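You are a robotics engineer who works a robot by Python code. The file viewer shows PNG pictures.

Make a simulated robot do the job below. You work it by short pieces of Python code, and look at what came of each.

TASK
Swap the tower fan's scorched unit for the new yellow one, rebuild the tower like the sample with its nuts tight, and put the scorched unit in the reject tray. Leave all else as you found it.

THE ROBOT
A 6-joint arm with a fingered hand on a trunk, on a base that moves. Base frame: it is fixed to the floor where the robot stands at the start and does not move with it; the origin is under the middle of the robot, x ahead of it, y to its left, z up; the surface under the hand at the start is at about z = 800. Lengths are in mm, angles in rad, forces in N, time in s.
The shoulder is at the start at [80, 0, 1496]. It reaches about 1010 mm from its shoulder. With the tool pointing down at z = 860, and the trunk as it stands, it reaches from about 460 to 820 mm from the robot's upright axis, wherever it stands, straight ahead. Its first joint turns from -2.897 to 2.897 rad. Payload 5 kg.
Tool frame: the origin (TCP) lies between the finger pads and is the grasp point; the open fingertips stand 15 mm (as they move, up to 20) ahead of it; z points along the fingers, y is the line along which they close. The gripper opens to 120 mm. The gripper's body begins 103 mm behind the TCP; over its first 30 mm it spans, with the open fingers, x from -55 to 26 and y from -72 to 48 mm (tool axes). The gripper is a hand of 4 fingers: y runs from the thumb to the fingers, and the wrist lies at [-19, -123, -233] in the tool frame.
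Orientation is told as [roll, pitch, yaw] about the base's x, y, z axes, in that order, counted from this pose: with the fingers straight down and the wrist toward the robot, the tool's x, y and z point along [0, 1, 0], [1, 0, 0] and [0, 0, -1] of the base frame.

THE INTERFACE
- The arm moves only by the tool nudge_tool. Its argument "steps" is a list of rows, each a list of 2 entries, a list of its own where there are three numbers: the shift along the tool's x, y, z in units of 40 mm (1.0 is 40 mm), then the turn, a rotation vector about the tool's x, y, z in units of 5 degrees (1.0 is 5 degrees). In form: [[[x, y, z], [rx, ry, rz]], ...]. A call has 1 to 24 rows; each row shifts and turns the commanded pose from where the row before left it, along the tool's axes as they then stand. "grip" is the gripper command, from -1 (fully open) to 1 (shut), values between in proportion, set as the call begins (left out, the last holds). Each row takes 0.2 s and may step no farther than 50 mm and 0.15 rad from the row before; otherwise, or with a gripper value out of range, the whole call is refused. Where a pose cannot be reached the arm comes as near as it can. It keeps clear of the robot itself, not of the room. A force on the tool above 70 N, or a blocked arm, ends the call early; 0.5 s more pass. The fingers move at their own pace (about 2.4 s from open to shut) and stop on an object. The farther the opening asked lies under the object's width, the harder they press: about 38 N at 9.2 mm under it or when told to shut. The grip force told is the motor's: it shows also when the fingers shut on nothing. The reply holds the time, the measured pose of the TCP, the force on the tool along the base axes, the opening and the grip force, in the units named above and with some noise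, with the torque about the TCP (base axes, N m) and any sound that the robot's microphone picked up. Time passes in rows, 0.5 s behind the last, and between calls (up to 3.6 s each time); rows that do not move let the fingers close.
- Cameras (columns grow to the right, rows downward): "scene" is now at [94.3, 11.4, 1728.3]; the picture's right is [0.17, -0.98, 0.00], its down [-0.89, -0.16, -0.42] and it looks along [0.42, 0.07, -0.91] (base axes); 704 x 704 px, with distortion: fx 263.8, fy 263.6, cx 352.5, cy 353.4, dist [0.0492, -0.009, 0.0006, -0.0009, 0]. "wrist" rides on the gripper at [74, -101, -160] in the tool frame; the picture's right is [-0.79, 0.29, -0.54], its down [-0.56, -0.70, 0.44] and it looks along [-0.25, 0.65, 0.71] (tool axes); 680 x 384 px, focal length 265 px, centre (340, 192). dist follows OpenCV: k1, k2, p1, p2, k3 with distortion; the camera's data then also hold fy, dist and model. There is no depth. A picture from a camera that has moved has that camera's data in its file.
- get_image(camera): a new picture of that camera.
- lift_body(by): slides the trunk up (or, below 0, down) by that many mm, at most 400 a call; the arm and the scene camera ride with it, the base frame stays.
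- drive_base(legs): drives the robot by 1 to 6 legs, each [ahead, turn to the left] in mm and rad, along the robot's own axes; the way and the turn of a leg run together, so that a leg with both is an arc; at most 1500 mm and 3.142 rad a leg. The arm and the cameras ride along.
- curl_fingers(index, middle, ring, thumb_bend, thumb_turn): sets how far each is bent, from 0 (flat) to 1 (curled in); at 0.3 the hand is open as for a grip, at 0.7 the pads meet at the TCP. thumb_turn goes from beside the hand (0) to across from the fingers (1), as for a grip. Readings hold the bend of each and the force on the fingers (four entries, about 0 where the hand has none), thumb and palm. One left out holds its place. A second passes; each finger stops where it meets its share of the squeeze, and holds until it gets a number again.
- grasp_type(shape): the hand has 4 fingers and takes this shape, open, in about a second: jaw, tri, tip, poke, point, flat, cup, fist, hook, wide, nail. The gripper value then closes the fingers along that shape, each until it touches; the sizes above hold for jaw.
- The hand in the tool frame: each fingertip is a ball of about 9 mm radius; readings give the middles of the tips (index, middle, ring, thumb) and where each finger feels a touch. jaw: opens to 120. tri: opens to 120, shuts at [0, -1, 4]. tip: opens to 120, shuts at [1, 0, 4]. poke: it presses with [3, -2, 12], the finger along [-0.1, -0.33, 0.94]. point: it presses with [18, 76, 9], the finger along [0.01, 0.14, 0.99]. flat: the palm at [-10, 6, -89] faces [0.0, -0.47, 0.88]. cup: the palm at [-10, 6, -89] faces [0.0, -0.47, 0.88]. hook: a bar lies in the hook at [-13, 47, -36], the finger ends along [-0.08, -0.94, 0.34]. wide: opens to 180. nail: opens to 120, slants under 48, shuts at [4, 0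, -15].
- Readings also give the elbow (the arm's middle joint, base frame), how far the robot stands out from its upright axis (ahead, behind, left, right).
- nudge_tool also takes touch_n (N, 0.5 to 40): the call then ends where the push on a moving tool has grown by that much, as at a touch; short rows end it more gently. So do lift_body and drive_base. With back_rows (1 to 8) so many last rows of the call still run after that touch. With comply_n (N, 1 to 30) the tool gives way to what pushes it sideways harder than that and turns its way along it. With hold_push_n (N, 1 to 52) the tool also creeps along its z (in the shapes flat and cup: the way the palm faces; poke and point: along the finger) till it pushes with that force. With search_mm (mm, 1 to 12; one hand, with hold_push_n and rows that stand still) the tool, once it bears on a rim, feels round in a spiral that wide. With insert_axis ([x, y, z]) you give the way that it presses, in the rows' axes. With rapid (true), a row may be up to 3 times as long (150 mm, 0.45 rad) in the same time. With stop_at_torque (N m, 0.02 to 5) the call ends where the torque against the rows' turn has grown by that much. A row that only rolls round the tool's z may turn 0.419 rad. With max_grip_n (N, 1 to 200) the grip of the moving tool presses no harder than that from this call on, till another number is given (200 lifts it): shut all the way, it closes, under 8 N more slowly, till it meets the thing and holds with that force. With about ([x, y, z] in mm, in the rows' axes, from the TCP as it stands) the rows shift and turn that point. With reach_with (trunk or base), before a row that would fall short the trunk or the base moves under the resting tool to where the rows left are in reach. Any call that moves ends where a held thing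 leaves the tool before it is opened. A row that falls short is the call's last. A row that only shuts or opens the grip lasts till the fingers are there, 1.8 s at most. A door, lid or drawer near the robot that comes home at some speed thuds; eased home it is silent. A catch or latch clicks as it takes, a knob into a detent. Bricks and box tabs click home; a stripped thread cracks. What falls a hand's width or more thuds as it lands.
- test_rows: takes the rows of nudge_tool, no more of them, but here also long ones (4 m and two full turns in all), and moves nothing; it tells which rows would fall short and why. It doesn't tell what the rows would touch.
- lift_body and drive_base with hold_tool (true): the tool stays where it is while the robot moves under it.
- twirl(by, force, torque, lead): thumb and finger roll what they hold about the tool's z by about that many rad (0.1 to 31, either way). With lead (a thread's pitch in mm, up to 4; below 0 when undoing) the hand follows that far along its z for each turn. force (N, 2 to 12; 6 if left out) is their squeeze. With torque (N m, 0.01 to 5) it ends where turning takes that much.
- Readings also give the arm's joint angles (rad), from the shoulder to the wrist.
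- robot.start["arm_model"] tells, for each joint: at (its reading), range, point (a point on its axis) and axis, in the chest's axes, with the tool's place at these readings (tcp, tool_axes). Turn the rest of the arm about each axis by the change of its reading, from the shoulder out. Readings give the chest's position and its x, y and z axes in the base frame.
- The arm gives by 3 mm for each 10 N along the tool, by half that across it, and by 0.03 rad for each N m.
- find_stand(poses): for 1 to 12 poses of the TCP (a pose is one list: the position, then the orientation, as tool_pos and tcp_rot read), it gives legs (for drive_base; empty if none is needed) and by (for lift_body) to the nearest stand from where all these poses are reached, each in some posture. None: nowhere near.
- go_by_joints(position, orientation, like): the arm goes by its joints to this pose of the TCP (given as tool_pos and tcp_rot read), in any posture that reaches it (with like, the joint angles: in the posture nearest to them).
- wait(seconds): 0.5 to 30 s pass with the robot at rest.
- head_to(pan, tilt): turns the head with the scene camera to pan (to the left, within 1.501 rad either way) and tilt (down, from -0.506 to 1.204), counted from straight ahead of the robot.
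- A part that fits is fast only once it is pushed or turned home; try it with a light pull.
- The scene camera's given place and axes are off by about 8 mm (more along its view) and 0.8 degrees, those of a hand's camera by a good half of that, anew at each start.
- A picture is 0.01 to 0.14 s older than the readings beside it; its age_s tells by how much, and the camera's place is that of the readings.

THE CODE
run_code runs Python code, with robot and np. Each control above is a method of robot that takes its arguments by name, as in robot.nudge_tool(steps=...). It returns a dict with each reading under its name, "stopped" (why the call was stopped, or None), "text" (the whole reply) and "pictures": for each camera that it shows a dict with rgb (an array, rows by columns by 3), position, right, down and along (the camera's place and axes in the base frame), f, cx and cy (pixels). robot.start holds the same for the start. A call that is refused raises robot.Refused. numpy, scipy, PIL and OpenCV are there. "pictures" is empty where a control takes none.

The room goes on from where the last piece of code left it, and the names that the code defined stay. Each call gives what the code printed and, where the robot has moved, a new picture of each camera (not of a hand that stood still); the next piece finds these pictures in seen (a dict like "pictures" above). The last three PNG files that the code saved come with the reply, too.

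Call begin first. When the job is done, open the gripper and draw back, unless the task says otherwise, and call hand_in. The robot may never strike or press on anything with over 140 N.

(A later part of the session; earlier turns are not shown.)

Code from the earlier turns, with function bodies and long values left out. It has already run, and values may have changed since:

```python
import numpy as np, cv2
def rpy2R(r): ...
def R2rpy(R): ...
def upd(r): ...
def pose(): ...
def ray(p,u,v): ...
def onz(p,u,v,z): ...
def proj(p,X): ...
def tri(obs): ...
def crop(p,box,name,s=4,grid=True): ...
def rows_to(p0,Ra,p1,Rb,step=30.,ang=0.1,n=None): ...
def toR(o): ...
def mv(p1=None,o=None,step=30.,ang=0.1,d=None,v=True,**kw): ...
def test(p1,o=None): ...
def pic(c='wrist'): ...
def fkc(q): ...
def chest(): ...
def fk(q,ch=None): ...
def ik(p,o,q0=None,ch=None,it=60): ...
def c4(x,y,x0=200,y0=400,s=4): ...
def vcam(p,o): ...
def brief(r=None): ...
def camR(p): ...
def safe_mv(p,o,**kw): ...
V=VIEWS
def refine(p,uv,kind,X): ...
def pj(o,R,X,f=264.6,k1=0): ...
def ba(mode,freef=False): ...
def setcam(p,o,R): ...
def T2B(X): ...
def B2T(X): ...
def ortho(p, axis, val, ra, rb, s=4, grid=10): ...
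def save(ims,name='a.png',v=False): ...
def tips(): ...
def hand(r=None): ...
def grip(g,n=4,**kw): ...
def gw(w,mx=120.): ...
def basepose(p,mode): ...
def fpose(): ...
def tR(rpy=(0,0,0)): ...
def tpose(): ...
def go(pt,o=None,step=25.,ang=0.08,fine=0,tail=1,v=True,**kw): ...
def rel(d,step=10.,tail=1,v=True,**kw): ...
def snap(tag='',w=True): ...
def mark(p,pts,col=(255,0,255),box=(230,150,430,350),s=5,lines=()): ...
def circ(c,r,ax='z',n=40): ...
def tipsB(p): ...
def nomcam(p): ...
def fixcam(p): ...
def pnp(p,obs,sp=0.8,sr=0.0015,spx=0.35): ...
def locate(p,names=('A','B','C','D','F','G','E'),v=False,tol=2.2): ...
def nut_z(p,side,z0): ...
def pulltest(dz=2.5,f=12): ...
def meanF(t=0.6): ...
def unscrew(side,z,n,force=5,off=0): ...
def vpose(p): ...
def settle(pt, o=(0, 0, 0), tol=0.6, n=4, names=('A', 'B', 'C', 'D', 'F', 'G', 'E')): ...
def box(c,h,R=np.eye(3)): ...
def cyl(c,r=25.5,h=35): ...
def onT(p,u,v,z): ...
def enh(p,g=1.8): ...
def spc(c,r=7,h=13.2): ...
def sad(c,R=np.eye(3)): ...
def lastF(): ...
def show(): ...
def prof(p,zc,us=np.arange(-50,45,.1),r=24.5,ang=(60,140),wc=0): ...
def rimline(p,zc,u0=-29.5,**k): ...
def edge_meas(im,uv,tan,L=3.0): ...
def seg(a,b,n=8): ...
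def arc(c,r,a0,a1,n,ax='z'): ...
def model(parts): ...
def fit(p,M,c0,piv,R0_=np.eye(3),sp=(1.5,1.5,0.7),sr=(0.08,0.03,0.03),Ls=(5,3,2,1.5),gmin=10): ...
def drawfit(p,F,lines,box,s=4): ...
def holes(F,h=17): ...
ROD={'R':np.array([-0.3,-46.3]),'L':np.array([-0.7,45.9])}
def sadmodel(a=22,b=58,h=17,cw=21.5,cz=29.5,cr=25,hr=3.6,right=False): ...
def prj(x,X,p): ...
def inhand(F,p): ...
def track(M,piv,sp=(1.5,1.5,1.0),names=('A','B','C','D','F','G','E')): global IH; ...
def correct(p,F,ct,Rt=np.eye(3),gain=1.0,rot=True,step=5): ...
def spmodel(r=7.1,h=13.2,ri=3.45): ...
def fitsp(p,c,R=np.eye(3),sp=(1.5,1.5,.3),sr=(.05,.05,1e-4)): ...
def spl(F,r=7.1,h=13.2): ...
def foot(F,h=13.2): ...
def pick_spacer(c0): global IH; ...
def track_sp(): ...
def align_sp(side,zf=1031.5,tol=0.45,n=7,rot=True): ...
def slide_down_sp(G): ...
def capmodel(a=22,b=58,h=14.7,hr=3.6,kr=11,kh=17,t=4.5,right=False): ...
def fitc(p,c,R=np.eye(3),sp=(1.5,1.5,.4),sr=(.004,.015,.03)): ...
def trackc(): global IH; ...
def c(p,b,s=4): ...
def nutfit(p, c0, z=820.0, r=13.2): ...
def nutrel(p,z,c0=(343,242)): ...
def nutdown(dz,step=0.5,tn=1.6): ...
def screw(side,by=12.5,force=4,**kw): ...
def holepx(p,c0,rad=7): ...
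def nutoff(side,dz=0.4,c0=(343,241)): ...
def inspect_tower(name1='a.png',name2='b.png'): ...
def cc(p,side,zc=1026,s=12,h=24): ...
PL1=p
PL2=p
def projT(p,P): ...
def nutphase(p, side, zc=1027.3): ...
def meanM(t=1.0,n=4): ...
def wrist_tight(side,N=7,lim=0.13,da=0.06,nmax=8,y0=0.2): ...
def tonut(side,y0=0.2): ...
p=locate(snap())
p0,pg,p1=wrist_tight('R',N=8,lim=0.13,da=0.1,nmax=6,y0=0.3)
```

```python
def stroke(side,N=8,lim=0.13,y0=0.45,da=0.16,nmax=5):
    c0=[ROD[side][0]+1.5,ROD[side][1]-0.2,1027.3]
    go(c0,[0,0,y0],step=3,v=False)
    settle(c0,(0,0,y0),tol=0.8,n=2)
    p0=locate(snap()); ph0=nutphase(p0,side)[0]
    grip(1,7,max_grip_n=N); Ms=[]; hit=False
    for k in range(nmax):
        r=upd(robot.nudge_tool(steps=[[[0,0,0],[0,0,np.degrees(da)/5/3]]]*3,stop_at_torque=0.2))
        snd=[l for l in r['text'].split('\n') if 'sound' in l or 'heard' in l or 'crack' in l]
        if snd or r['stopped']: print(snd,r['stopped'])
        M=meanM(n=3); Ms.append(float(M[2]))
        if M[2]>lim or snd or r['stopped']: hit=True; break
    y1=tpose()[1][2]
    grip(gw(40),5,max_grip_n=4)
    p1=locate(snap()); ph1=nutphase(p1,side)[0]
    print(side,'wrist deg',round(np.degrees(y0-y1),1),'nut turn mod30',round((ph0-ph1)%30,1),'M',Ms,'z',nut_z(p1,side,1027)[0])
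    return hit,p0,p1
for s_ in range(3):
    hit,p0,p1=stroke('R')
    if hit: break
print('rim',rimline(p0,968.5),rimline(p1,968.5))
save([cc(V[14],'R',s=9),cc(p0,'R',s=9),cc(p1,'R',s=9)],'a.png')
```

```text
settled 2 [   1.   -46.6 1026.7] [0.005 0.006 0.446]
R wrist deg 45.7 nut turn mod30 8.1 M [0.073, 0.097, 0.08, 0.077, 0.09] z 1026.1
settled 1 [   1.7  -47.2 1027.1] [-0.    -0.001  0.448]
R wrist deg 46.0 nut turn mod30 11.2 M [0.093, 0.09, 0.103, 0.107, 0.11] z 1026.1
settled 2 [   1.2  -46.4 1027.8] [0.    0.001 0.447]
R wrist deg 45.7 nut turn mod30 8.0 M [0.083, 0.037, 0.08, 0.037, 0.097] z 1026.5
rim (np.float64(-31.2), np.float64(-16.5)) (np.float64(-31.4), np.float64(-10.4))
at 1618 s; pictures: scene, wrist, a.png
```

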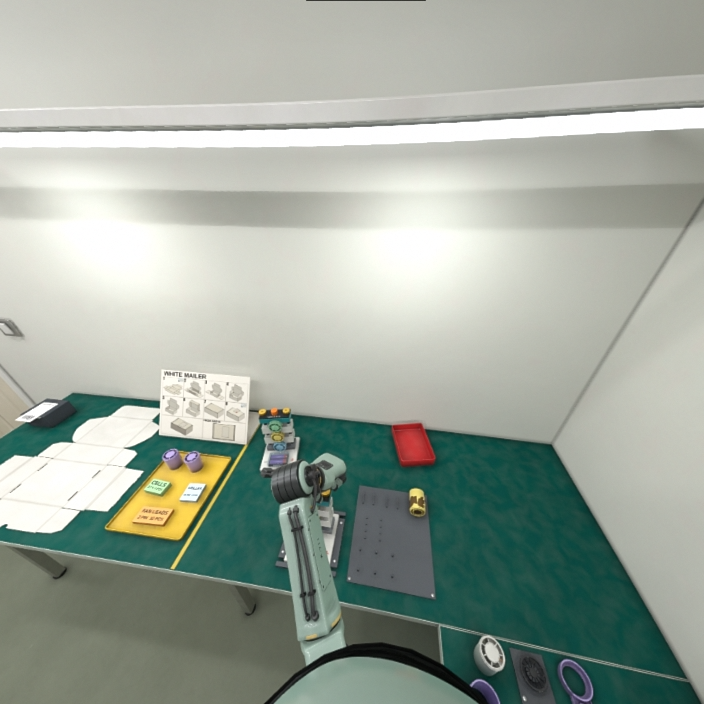

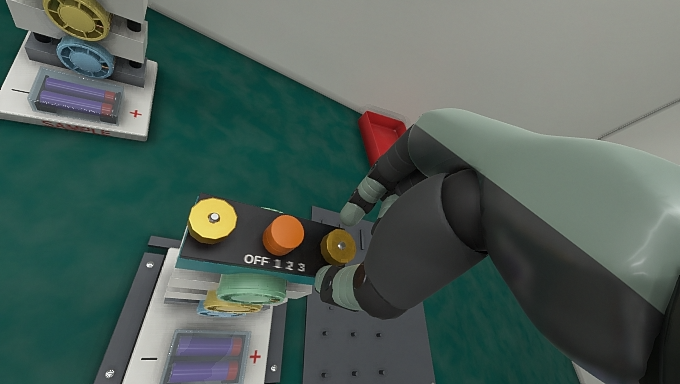

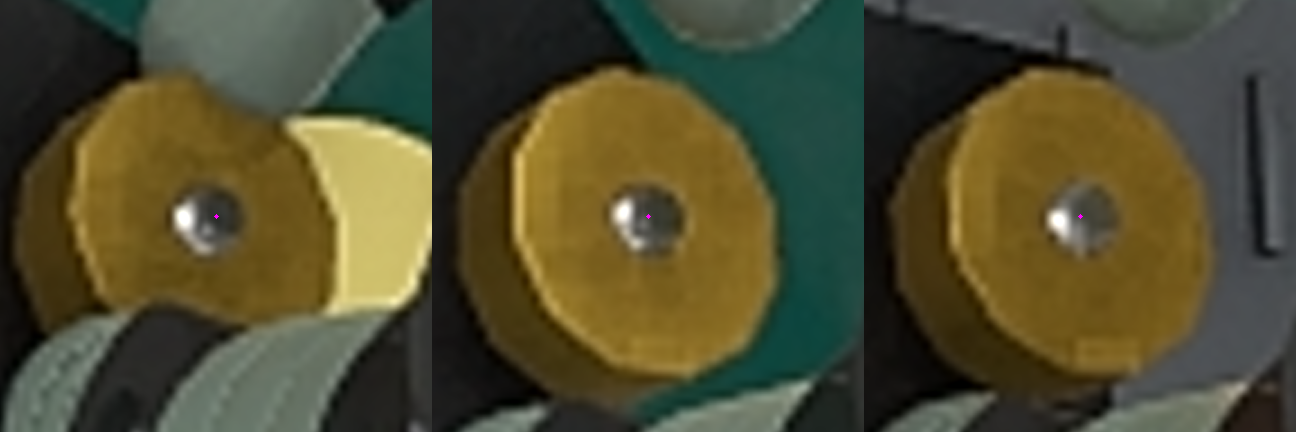

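```python
for i in range(len(V)-32,len(V)):
    q=V[i]; t,o=vpose(q)
    if abs(t[0])<10 and t[2]<1032:
        side='R' if t[1]<0 else 'L'
        ql=locate(q)
        try: print(i,side,'yaw',round(np.degrees(o[2]),1),'tipsep',round(q['tips'][0][1]-q['tips'][3][1],1),nutphase(ql,side),nut_z(ql,side,1027)[0])
        except Exception as ex: print(i,ex)
```

```text
323 L yaw -0.3 tipsep 56.4 (8.0, 0.08, 196) 1027.8
324 L yaw 0.2 tipsep 56.4 (6.3, 0.09, 196) 1027.9
325 L yaw -0.2 tipsep 56.6 (7.1, 0.1, 196) 1027.9
326 L yaw -0.1 tipsep 56.6 (7.9, 0.08, 196) 1027.9
327 L yaw 0.1 tipsep 56.2 (2.7, 0.09, 196) 1027.7
328 L yaw 11.6 tipsep 56.2 (5.0, 0.1, 196) 1027.8
329 L yaw 11.5 tipsep 56.2 (4.6, 0.12, 196) 1028.2
330 L yaw 11.6 tipsep 56.2 (4.9, 0.14, 196) 1028.6
331 L yaw -15.8 tipsep 39.4 (17.6, 0.13, 138) 1027.2
332 L yaw -15.9 tipsep 59.6 (16.2, 0.13, 196) 1026.8
333 R yaw 17.0 tipsep 63.2 (15.4, 0.1, 196) 1025.9
334 R yaw 17.0 tipsep 63.2 (14.8, 0.12, 196) 1026.8
335 R yaw 17.5 tipsep 63.2 (15.3, 0.11, 196) 1026.7
336 R yaw 17.1 tipsep 63.2 (14.9, 0.09, 196) 1026.2
337 R yaw 17.1 tipsep 63.2 (15.6, 0.11, 196) 1026.8
338 R yaw 17.1 tipsep 63.2 (15.0, 0.12, 196) 1026.8
339 R yaw -17.0 tipsep 39.1 (21.5, 0.2, 132) 1027.1
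340 R yaw -17.1 tipsep 60.4 (21.8, 0.12, 196) 1026.5
341 R yaw 25.6 tipsep 60.4 (21.0, 0.12, 196) 1026.7
342 R yaw 26.0 tipsep 60.4 (20.9, 0.11, 196) 1026.3
343 R yaw 25.6 tipsep 60.4 (20.2, 0.13, 196) 1026.6
344 R yaw 25.6 tipsep 60.4 (20.9, 0.15, 196) 1026.7
345 R yaw -20.0 tipsep 58.4 (12.8, 0.1, 196) 1026.1
346 R yaw 25.7 tipsep 58.4 (13.6, 0.09, 196) 1026.0
347 R yaw 25.6 tipsep 58.4 (15.2, 0.07, 196) 1025.9
348 R yaw 25.7 tipsep 58.4 (13.4, 0.08, 196) 1025.6
349 R yaw -20.4 tipsep 59.6 (2.2, 0.09, 196) 1026.1
350 R yaw 25.6 tipsep 59.6 (0.9, 0.07, 196) 1026.0
351 R yaw 26.1 tipsep 59.6 (28.0, 0.06, 196) 1025.7
352 R yaw 25.6 tipsep 59.6 (28.9, 0.07, 196) 1025.7
353 R yaw 25.6 tipsep 59.6 (0.2, 0.09, 196) 1025.9
354 R yaw -20.2 tipsep 59.2 (22.2, 0.13, 196) 1026.5
at 1618 s; pictures: none, as the robot has not moved
```

```python
def stroke(side,N=8,lim=0.13,y0=0.45,da=0.13,nmax=6):
    c0=[ROD[side][0]+1.5,ROD[side][1]-0.2,1027.0]
    go(c0,[0,0,y0],step=3,v=False)
    settle(c0,(0,0,y0),tol=0.8,n=2)
    p0=locate(snap()); ph0=nutphase(p0,side)[0]; ph=ph0; tot=0
    grip(1,7,max_grip_n=N); log=[]; hit=False
    for k in range(nmax):
        r=upd(robot.nudge_tool(steps=[[[0,0,0],[0,0,np.degrees(da)/5/3]]]*3,stop_at_torque=0.2))
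        snd=[l for l in r['text'].split('\n') if 'sound' in l or 'heard' in l or 'crack' in l]
        if snd or r['stopped']: print(snd,r['stopped'])
        M=meanM(n=3); q=locate(snap()); ph2=nutphase(q,side)[0]
        d=(ph-ph2+10)%30-10; tot+=d; ph=ph2
        log.append((round(np.degrees(y0-vpose(q)[1][2])),round(tot),float(M[2])))
        if M[2]>lim or snd or r['stopped']: hit=True; break
    grip(gw(40),5,max_grip_n=4)
    p1=locate(snap()); ph1=nutphase(p1,side)[0]; tot+=(ph-ph1+15)%30-15
    print(side,'(wrist,nut,M)',log,'net',round(tot),'z',nut_z(p1,side,1027)[0])
    return hit,p0,p1
hit,p0,p1=stroke('R')
```

```text
settled 1 [   2.   -46.2 1026.6] [-0.002  0.003  0.453]
R (wrist,nut,M) [(7, -2, 0.117), (15, 7, 0.103), (22, 14, 0.12), (29, 20, 0.127), (37, 27, 0.133)] net 27 z 1026.9
at 1642 s; pictures: scene, wrist
```

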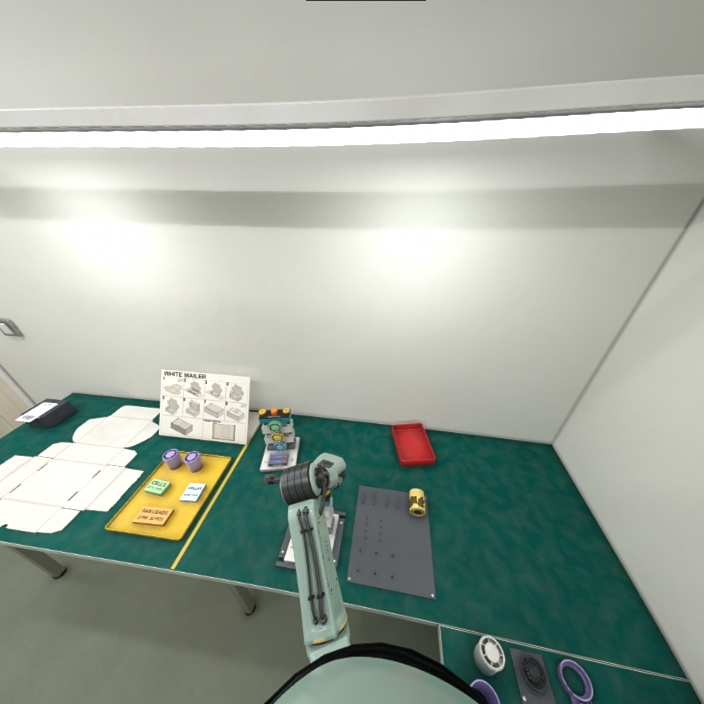

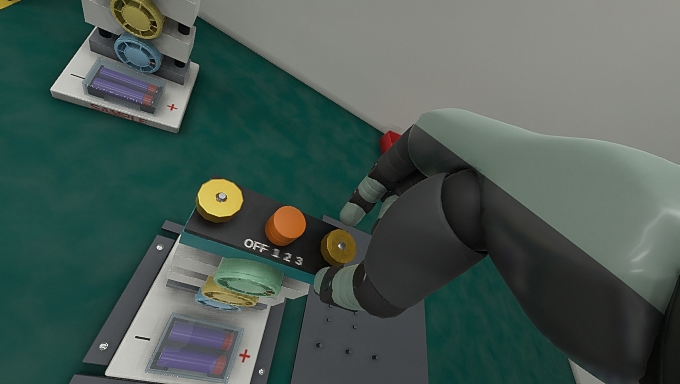

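```python
grip(gw(44),2)
rel([0,0,35],step=10,v=False)
t18,o18=vpose(V[18]); t17,o17=vpose(V[17]); print(t18,o18,V[18]['tips'])
go(t17+[0,0,6],o17,v=False); settle(t17,tuple(o17),tol=0.5,n=3); q17=snap()
go([0,-60,1075],[0,-0.1,0.3],v=False)
go(t18+[0,0,6],o18,v=False); go(t18,o18); q18=snap()
save([np.vstack([np.hstack([cc(V[17],'R',s=10,h=26),cc(q17,'R',s=10,h=26)]),np.hstack([cc(V[18],'R',s=10,h=26),cc(q18,'R',s=10,h=26)])])],'a.png')
save([V[18]['rgb'],q18['rgb']],'b.png')
```

```text
[  -9.08854137  -89.40097725 1062.19722355] [ 0.00303899 -0.49840407  1.19928497] [[  0.1  32.7   4. ]
 [-10.9  -3.7 -56. ]
 [-32.9  -8.5 -65. ]
 [  0.2 -33.3   3. ]]
settled 3 [   0.3  -46.3 1054.8] [ 0.005 -0.005 -0.006]
T [  -8.6  -89.9 1061.4] [ 0.002 -0.497  1.199] F [0.2 0.2 0.4] M [-0.02, -0.01, -0.02] w 43.8 ff 0.1 t 1653.0 stop
at 1654 s; pictures: scene, wrist, a.png, b.png
```

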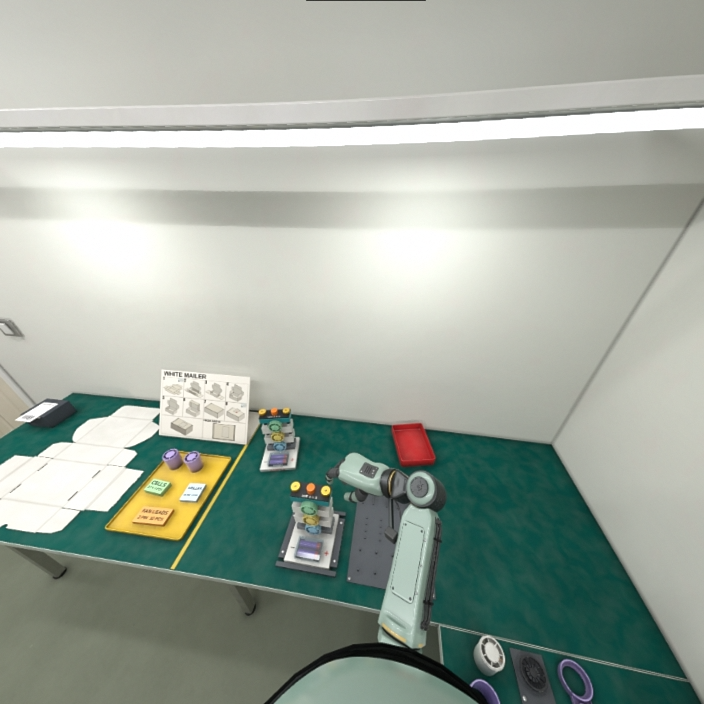

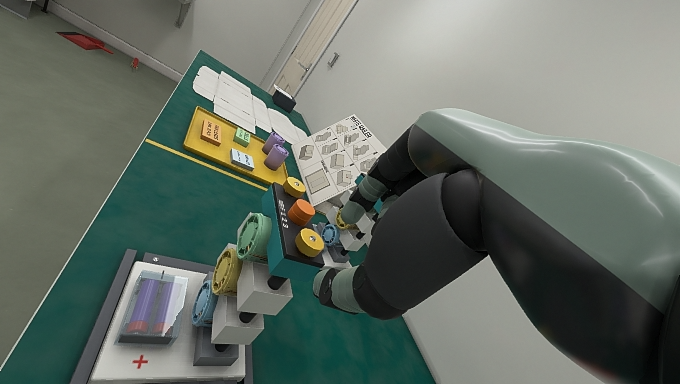

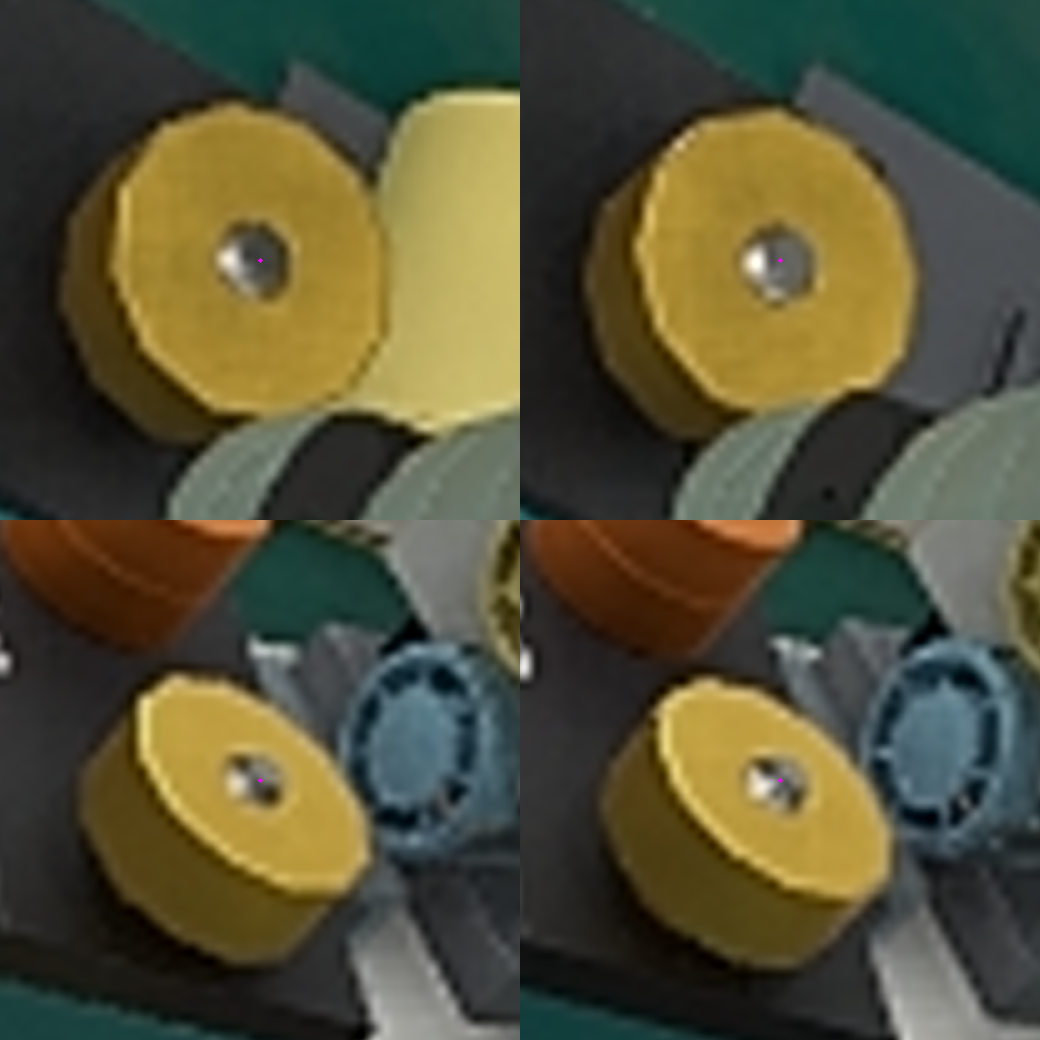

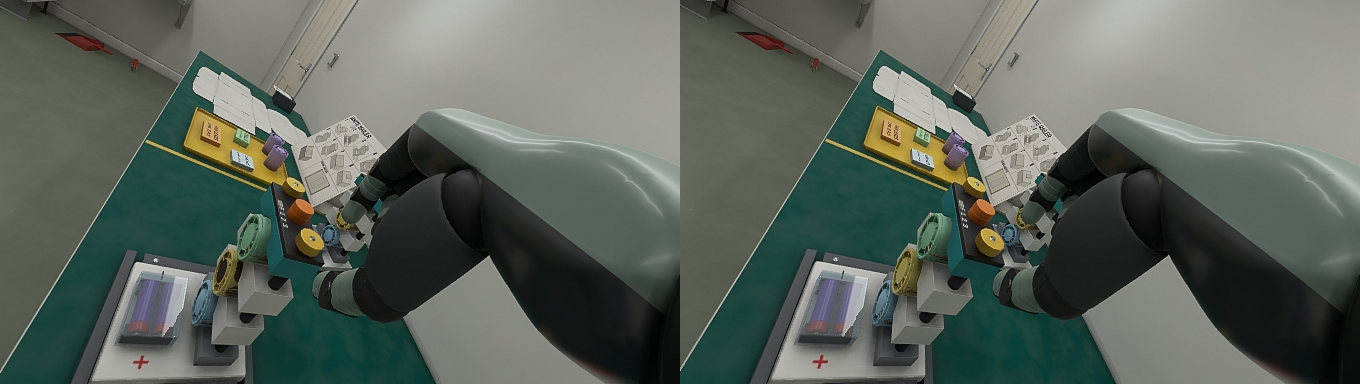

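```python
go(t18+[0,0,15],o18,v=False)
go([0,-50,1080],[0,-0.1,0.45],v=False)
go([0.8,45.7,1075],[0,0,0.45],v=False)
go([0.8,45.7,1040],[0,0,0.45],step=8,v=False)
go([0.8,45.7,1028],[0,0,0.45],step=3,touch_n=3)
grip(gw(40),2)
for s_ in range(3):
    hit,p0,p1=stroke('L')
    if hit: break
save([cc(V[35],'L',s=9),cc(p0,'L',s=9),cc(p1,'L',s=9)],'a.png')
```

```text
T [  -0.6   45.2 1026.6] [-0.     0.     0.452] F [-0.1  0.2  0. ] M [0.02, -0.04, 0.01] w 43.8 ff 0.1 t 1661.1 stop 
settled 2 [   1.8   46.  1026.3] [-0.     0.     0.451]
L (wrist,nut,M) [(7, -1, 0.077), (15, 5, 0.103), (22, 20, 0.1), (30, 14, 0.05), (37, 15, 0.08), (45, 20, 0.083)] net 19 z 1026.4
settled 2 [  -0.1   45.5 1027.4] [-0.004 -0.005  0.452]
L (wrist,nut,M) [(7, -1, 0.037), (15, 3, 0.093), (22, 5, 0.11), (29, 15, 0.1), (37, 25, 0.107), (44, 31, 0.103)] net 28 z 1026.9
settled 1 [   0.6   45.5 1027.2] [-0.004 -0.002  0.448]
L (wrist,nut,M) [(7, 0, 0.093), (15, 7, 0.12), (22, 16, 0.113), (30, 22, 0.13), (37, 27, 0.127), (45, 26, 0.013)] net 27 z 1026.4
at 1741 s; pictures: scene, wrist, a.png
```

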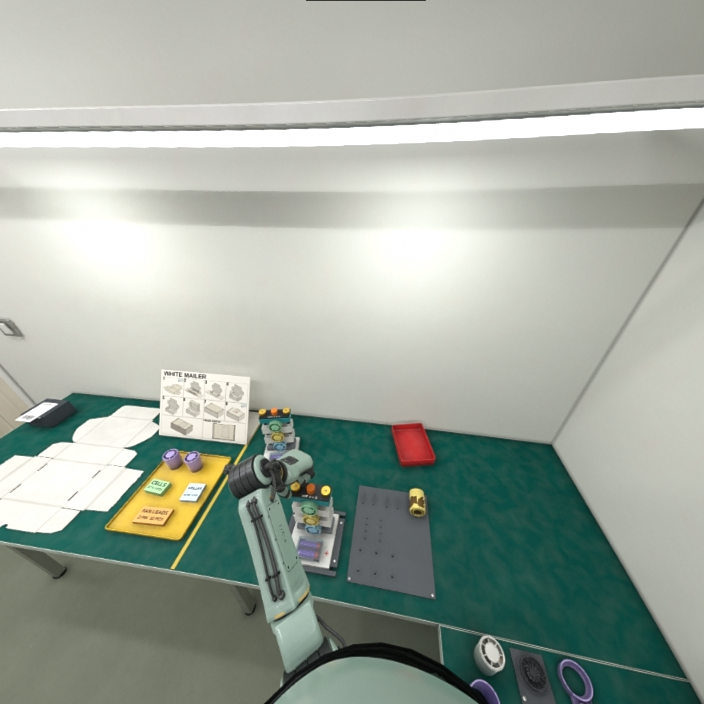

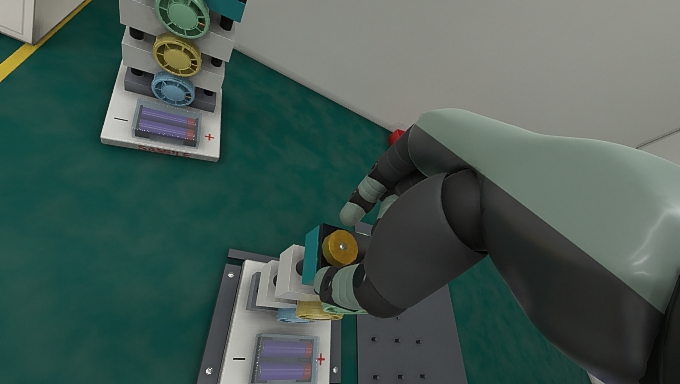

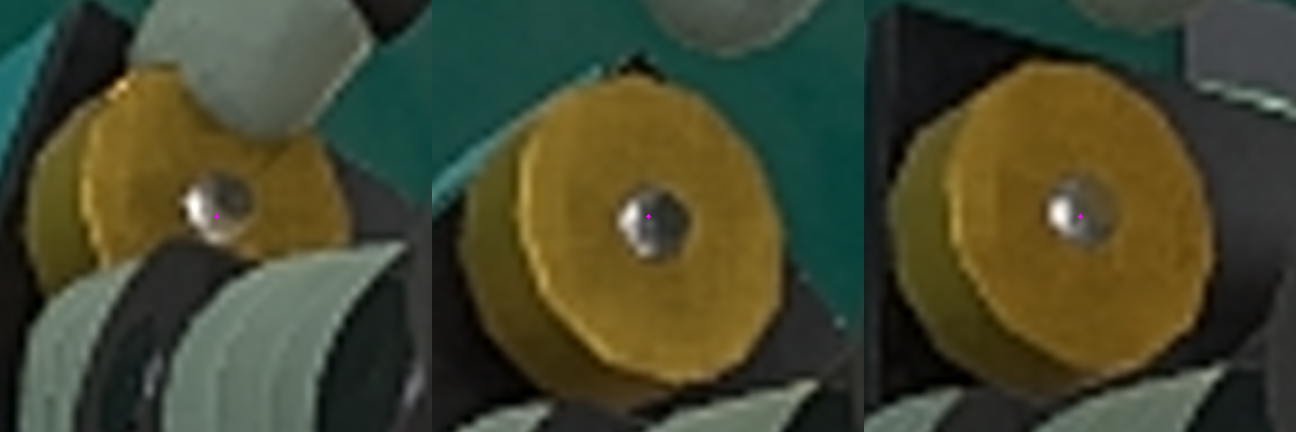

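```python
_upd0=upd
SND=[]
def upd(r):
    ks=[l for l in r['text'].split('\n') if any(w in l.lower() for w in ('sound','heard','crack','click','thud','microph'))]
    if ks: SND.append(ks); print('SOUND',ks)
    return _upd0(r)
hit,p0,p1=stroke('L',N=9,lim=0.135,y0=0.2,da=0.08,nmax=4)
print(SND)
```

```text
settled 2 [   1.    45.3 1027.7] [-0.003 -0.003  0.205]
L (wrist,nut,M) [(4, 2, -0.023), (9, 0, 0.08), (13, -6, 0.123), (18, 2, 0.137)] net 3 z 1026.7
[]
at 1762 s; pictures: scene, wrist
```

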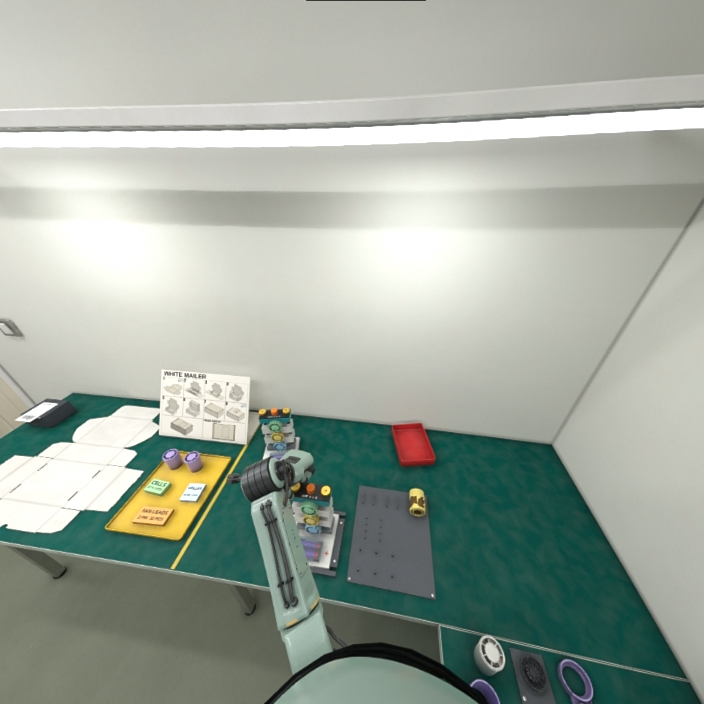

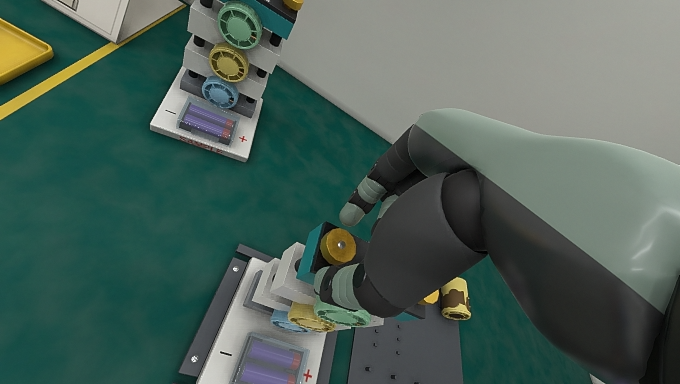

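```python
grip(gw(44),2)
tonut('R',0.3)
hit,p0,p1=stroke('R',N=9,lim=0.135,y0=0.3,da=0.09,nmax=6)
print(SND,'rim',rimline(p1,968.5))
```

```text
settled 2 [   0.8  -46.1 1027.3] [ 0.005 -0.001  0.302]
R (wrist,nut,M) [(5, -3, 0.033), (10, -2, 0.007), (16, -5, 0.017), (21, -5, 0.06), (26, -2, 0.093), (31, -1, 0.117)] net 2 z 1026.2
[] rim (np.float64(-34.0), np.float64(0.0))
at 1794 s; pictures: scene, wrist
```

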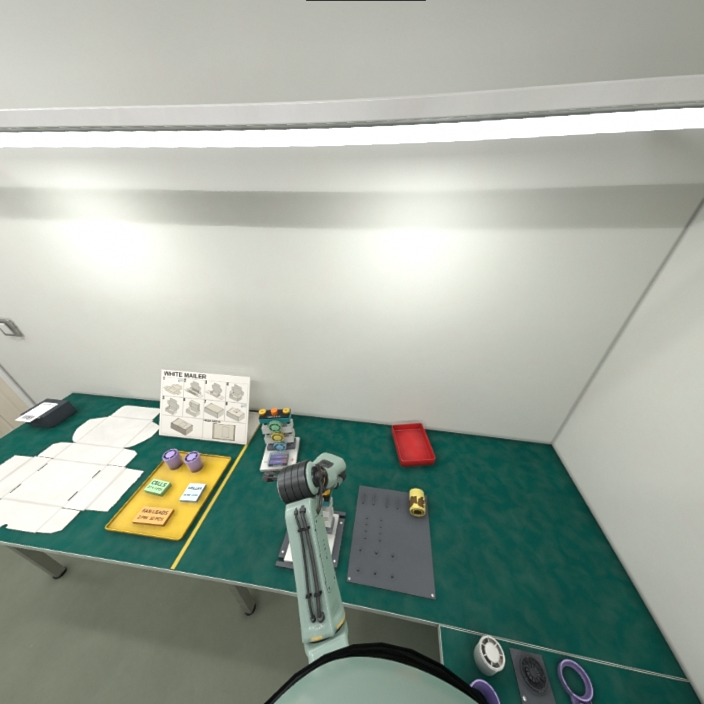

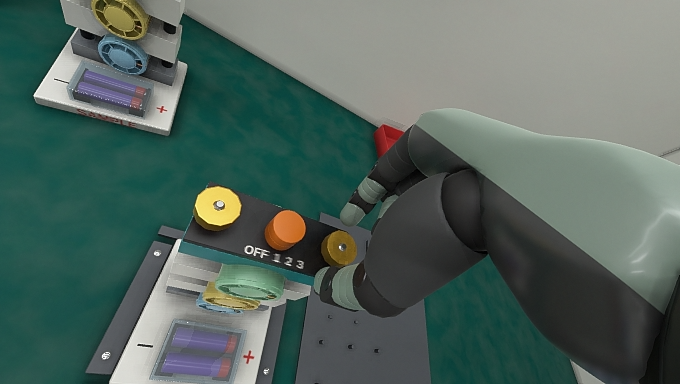

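```python
grip(gw(44),2)
rel([0,0,55],step=10,v=False)
pa,pb=inspect_tower()
for zc in (850,909.5,968.5): print(zc,rimline(pa,zc))
```

```text
850 (np.float64(-31.3), np.float64(-12.2))
909.5 (np.float64(-33.9), np.float64(-10.6))
968.5 (np.float64(-31.1), np.float64(-13.4))
at 1806 s; pictures: scene, wrist, a.png, b.png
```

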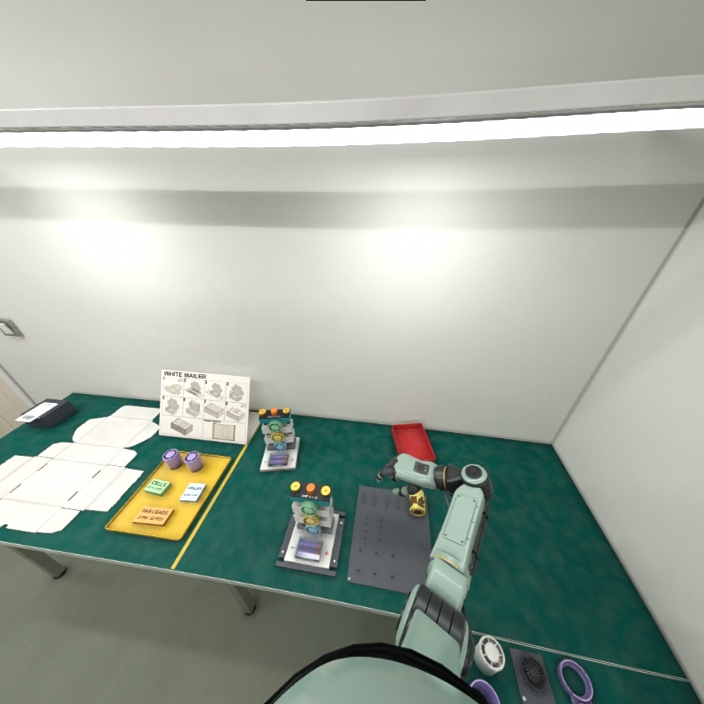

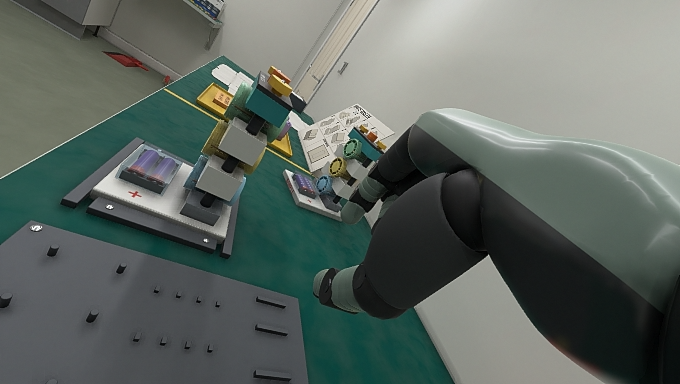

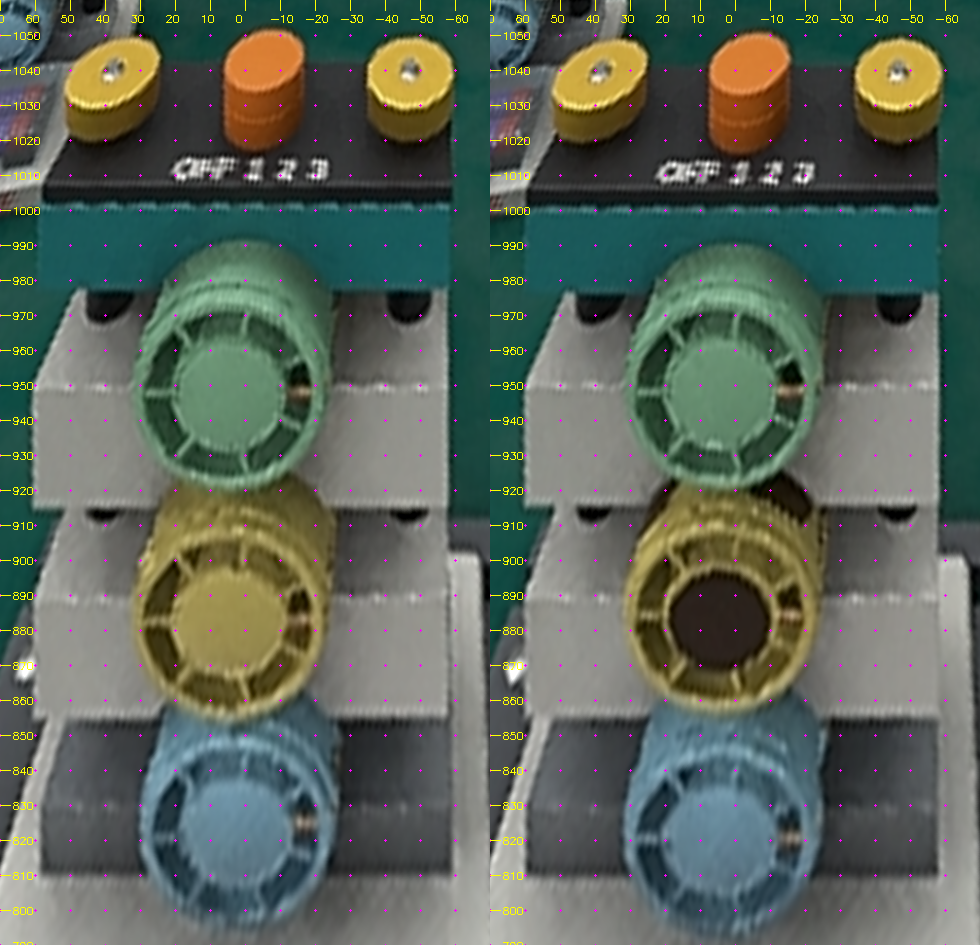

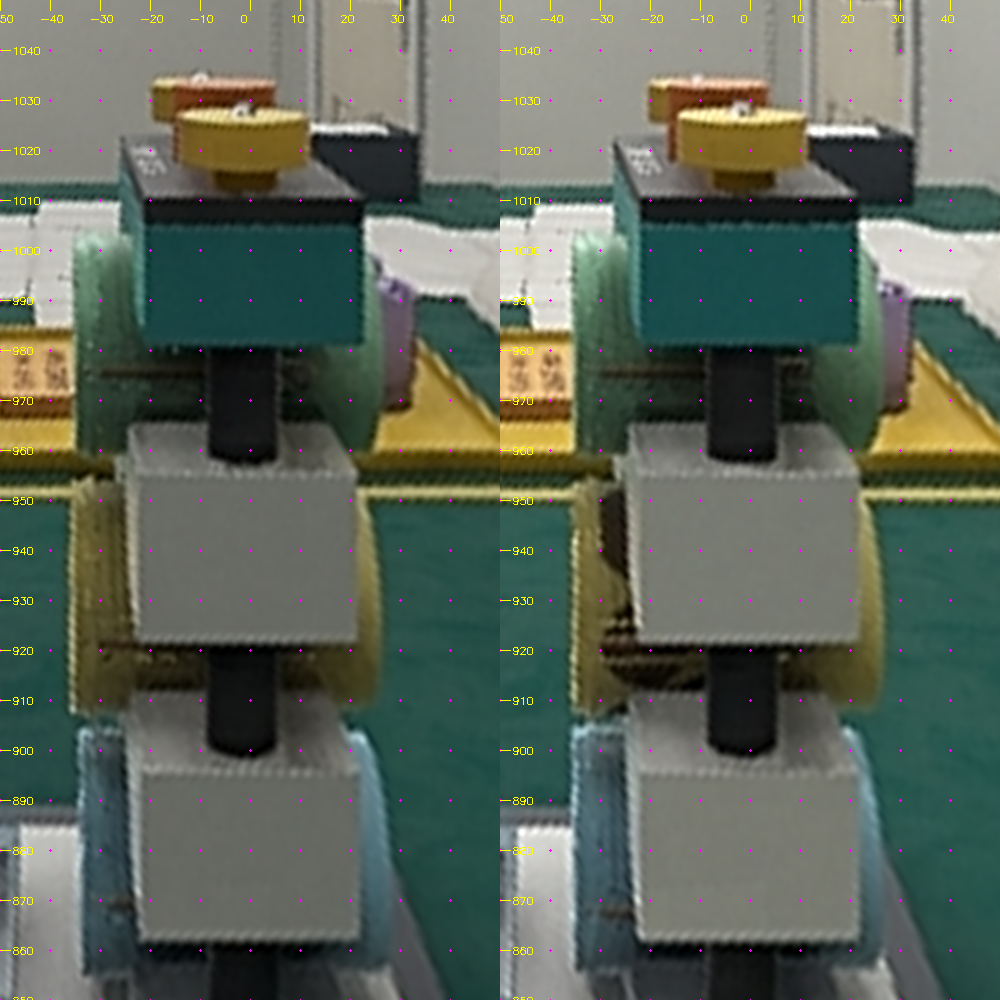

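```python
go([100,-280,1000],[0,-0.2,0.5],v=False)
upd(robot.grasp_type(shape='tri'))
grip(gw(92),3,max_grip_n=8)
go([200,-420,960],[0,-0.25,0.0])
q1=snap()
go([200,-400,1020],[0,-0.25,-0.3])
q2=snap()
save([q1['rgb'],q2['rgb']],'a.png')
print(B2T([785,-36,805]))
```

```text
T [ 200.2 -419.5  959.9] [ 0.001 -0.247 -0.   ] F [-0.1  0.  -0.1] M [0.0, -0.01, 0.03] w 94.1 ff 0.0 t 1813.2 stop 
T [ 196.2 -400.1 1019.4] [ 0.004 -0.251 -0.307] F [ 0.3  0.1 -0.2] M [0.01, -0.03, 0.0] w 94.1 ff 0.1 t 1815.1 stop 
[ 414.03746521 -320.35071001  805.        ]
at 1816 s; pictures: scene, wrist, a.png
```

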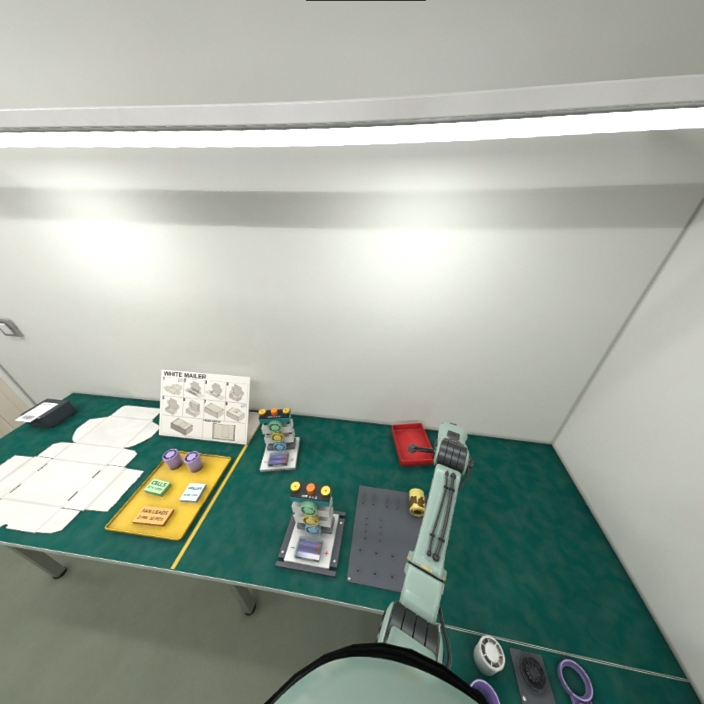

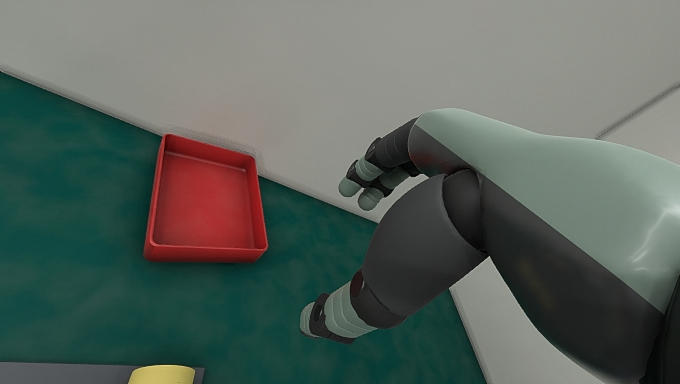

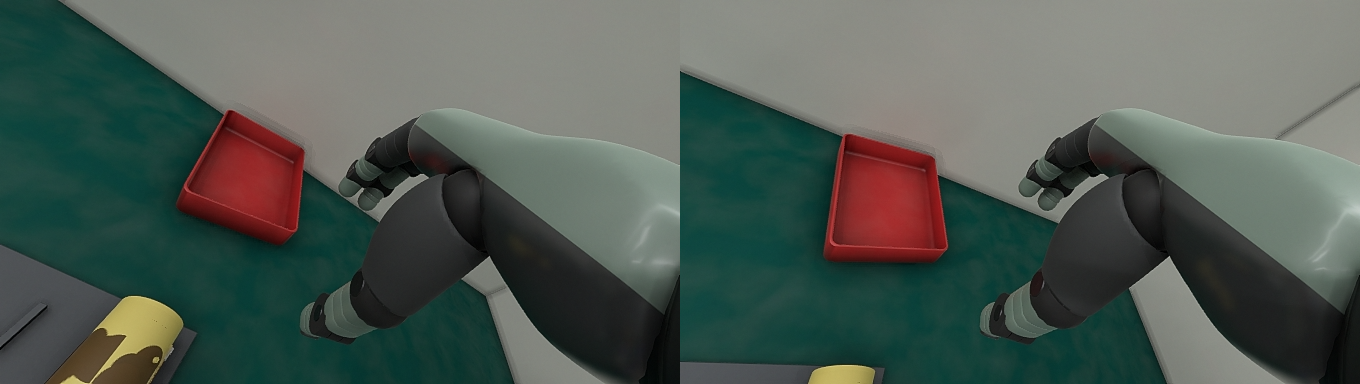

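```python
def rayd(p,u,v):
    d=np.array(p['along'])+np.array(p['right'])*(u-p['cx'])/p['f']+np.array(p['down'])*(v-p['cy'])/p['f']
    return np.array(p['position'],float),d/np.linalg.norm(d)
def tri2(obs):
    A=np.zeros((3,3)); b=np.zeros(3)
    for p,u,v in obs:
        o,d=rayd(p,u,v); Mx=np.eye(3)-np.outer(d,d); A+=Mx; b+=Mx@o
    return np.linalg.solve(A,b)
c1=[(228,110),(304,150),(297,232),(183,188)]; c2=[(165,133),(255,155),(268,250),(151,245)]
for a,b in zip(c1,c2):
    P=tri2([(q1,*a),(q2,*b)]); print(P.round(0),B2T(P).round(0),'on z=835:',onT(q1,*a,835).round(0),onT(q2,*b,835).round(0))
UO=[-0.14,-0.015,0]
go([119.5,-335,930],UO)
p=snap()
save([mark(p,[T2B([117,-335,831])],lines=cyl([117,-335,831],24.7,34),box=(220,170,420,370),s=4)],'a.png')
```

```text
[807.  47. 841.] [ 443. -239.  841.] on z=835: [ 451. -236.  835.] [ 451. -239.  835.]
[858. -83. 839.] [ 483. -373.  839.] on z=835: [ 487. -372.  835.] [ 490. -376.  835.]
[ 666. -138.  852.] [ 287. -412.  852.] on z=835: [ 304. -417.  835.] [ 299. -419.  835.]
[624. -12. 854.] [ 256. -284.  854.] on z=835: [ 271. -279.  835.] [ 267. -283.  835.]
T [ 119.6 -336.7  928. ] [-0.144 -0.015 -0.002] F [-0.5  0.2  0.2] M [0.0, 0.01, 0.01] w 94.1 ff 0.0 t 1817.4 stop
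at 1818 s; pictures: scene, wrist, a.png
```

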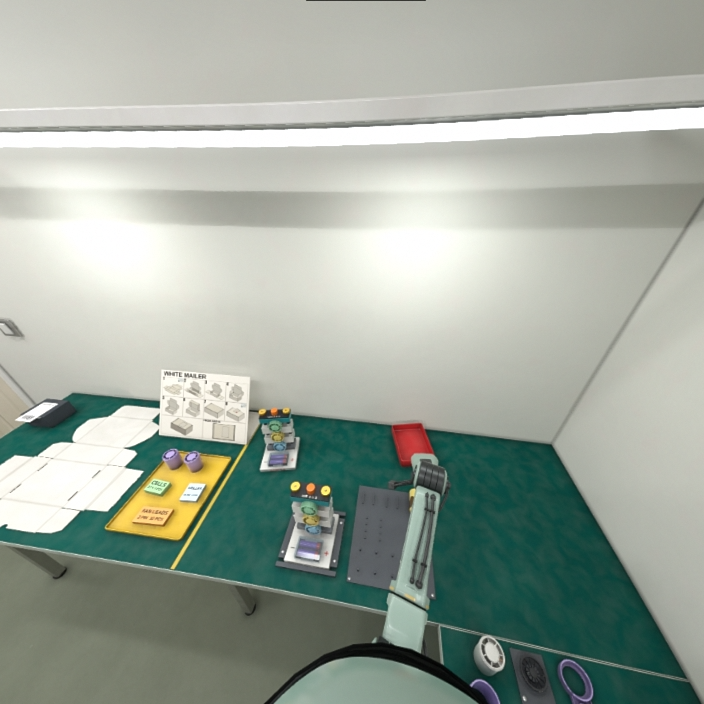

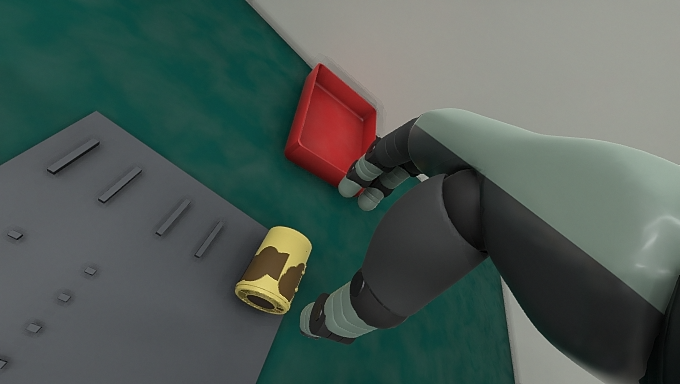

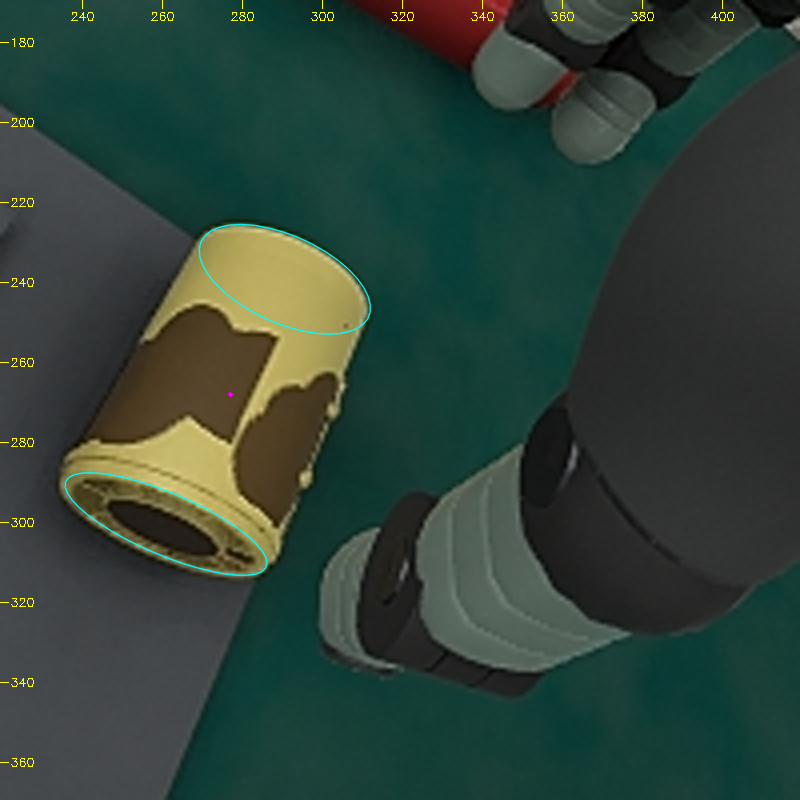

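```python
q3=p
print(tri2([(q1,228,110),(q2,165,133),(q3,319,63)]).round(0), tri2([(q1,183,188),(q2,151,245),(q3,294,143)]).round(0))
go([119.5,-335,880],UO,step=12,v=False)
go([119.5,-335,846],UO,step=4,touch_n=4)
p=snap(); i1=mark(p,[],box=(260,150,440,350),s=3)
grip(1,12,max_grip_n=8); hand()
rel([0,0,30],step=4); hand(); print(meanF())
p=snap(); save([i1,mark(p,[],box=(260,150,440,350),s=3)],'a.png')
```

```text
[807.  47. 841.] [635.  -9. 836.]
T [ 117.8 -336.   846.9] [-0.136 -0.01   0.002] F [ 0.7 -0.1 -0.5] M [0.0, -0.01, 0.01] w 94.1 ff 0.0 t 1821.6 stop 
tri w 61.3 ff 7.8 bend [0.52, 0.52, 1.0, 0.47, 1.0] tips [[10.9, 36.0, 5.0], [-11.0, 36.1, 5.0], [-34.0, -6.7, -78.2], [-0.1, -47.5, 4.9]] forces [3.4, 4.5, 0.1, 0.0, 7.8, 0.1]
T [ 118.4 -335.8  876.8] [-0.137 -0.012  0.001] F [ 0.1  0.5 -0.6] M [-0.01, 0.0, -0.03] w 61.3 ff 8.0 t 1827.8 stop 
tri w 61.3 ff 8.0 bend [0.52, 0.52, 1.0, 0.47, 1.0] tips [[10.9, 36.0, 5.0], [-11.0, 36.1, 5.0], [-34.0, -6.7, -78.2], [-0.1, -47.5, 4.9]] forces [3.2, 4.5, 0.1, 0.1, 7.7, 0.0]
[-0.03689023  0.16352098 -0.72      ]
at 1829 s; pictures: scene, wrist, a.png
```

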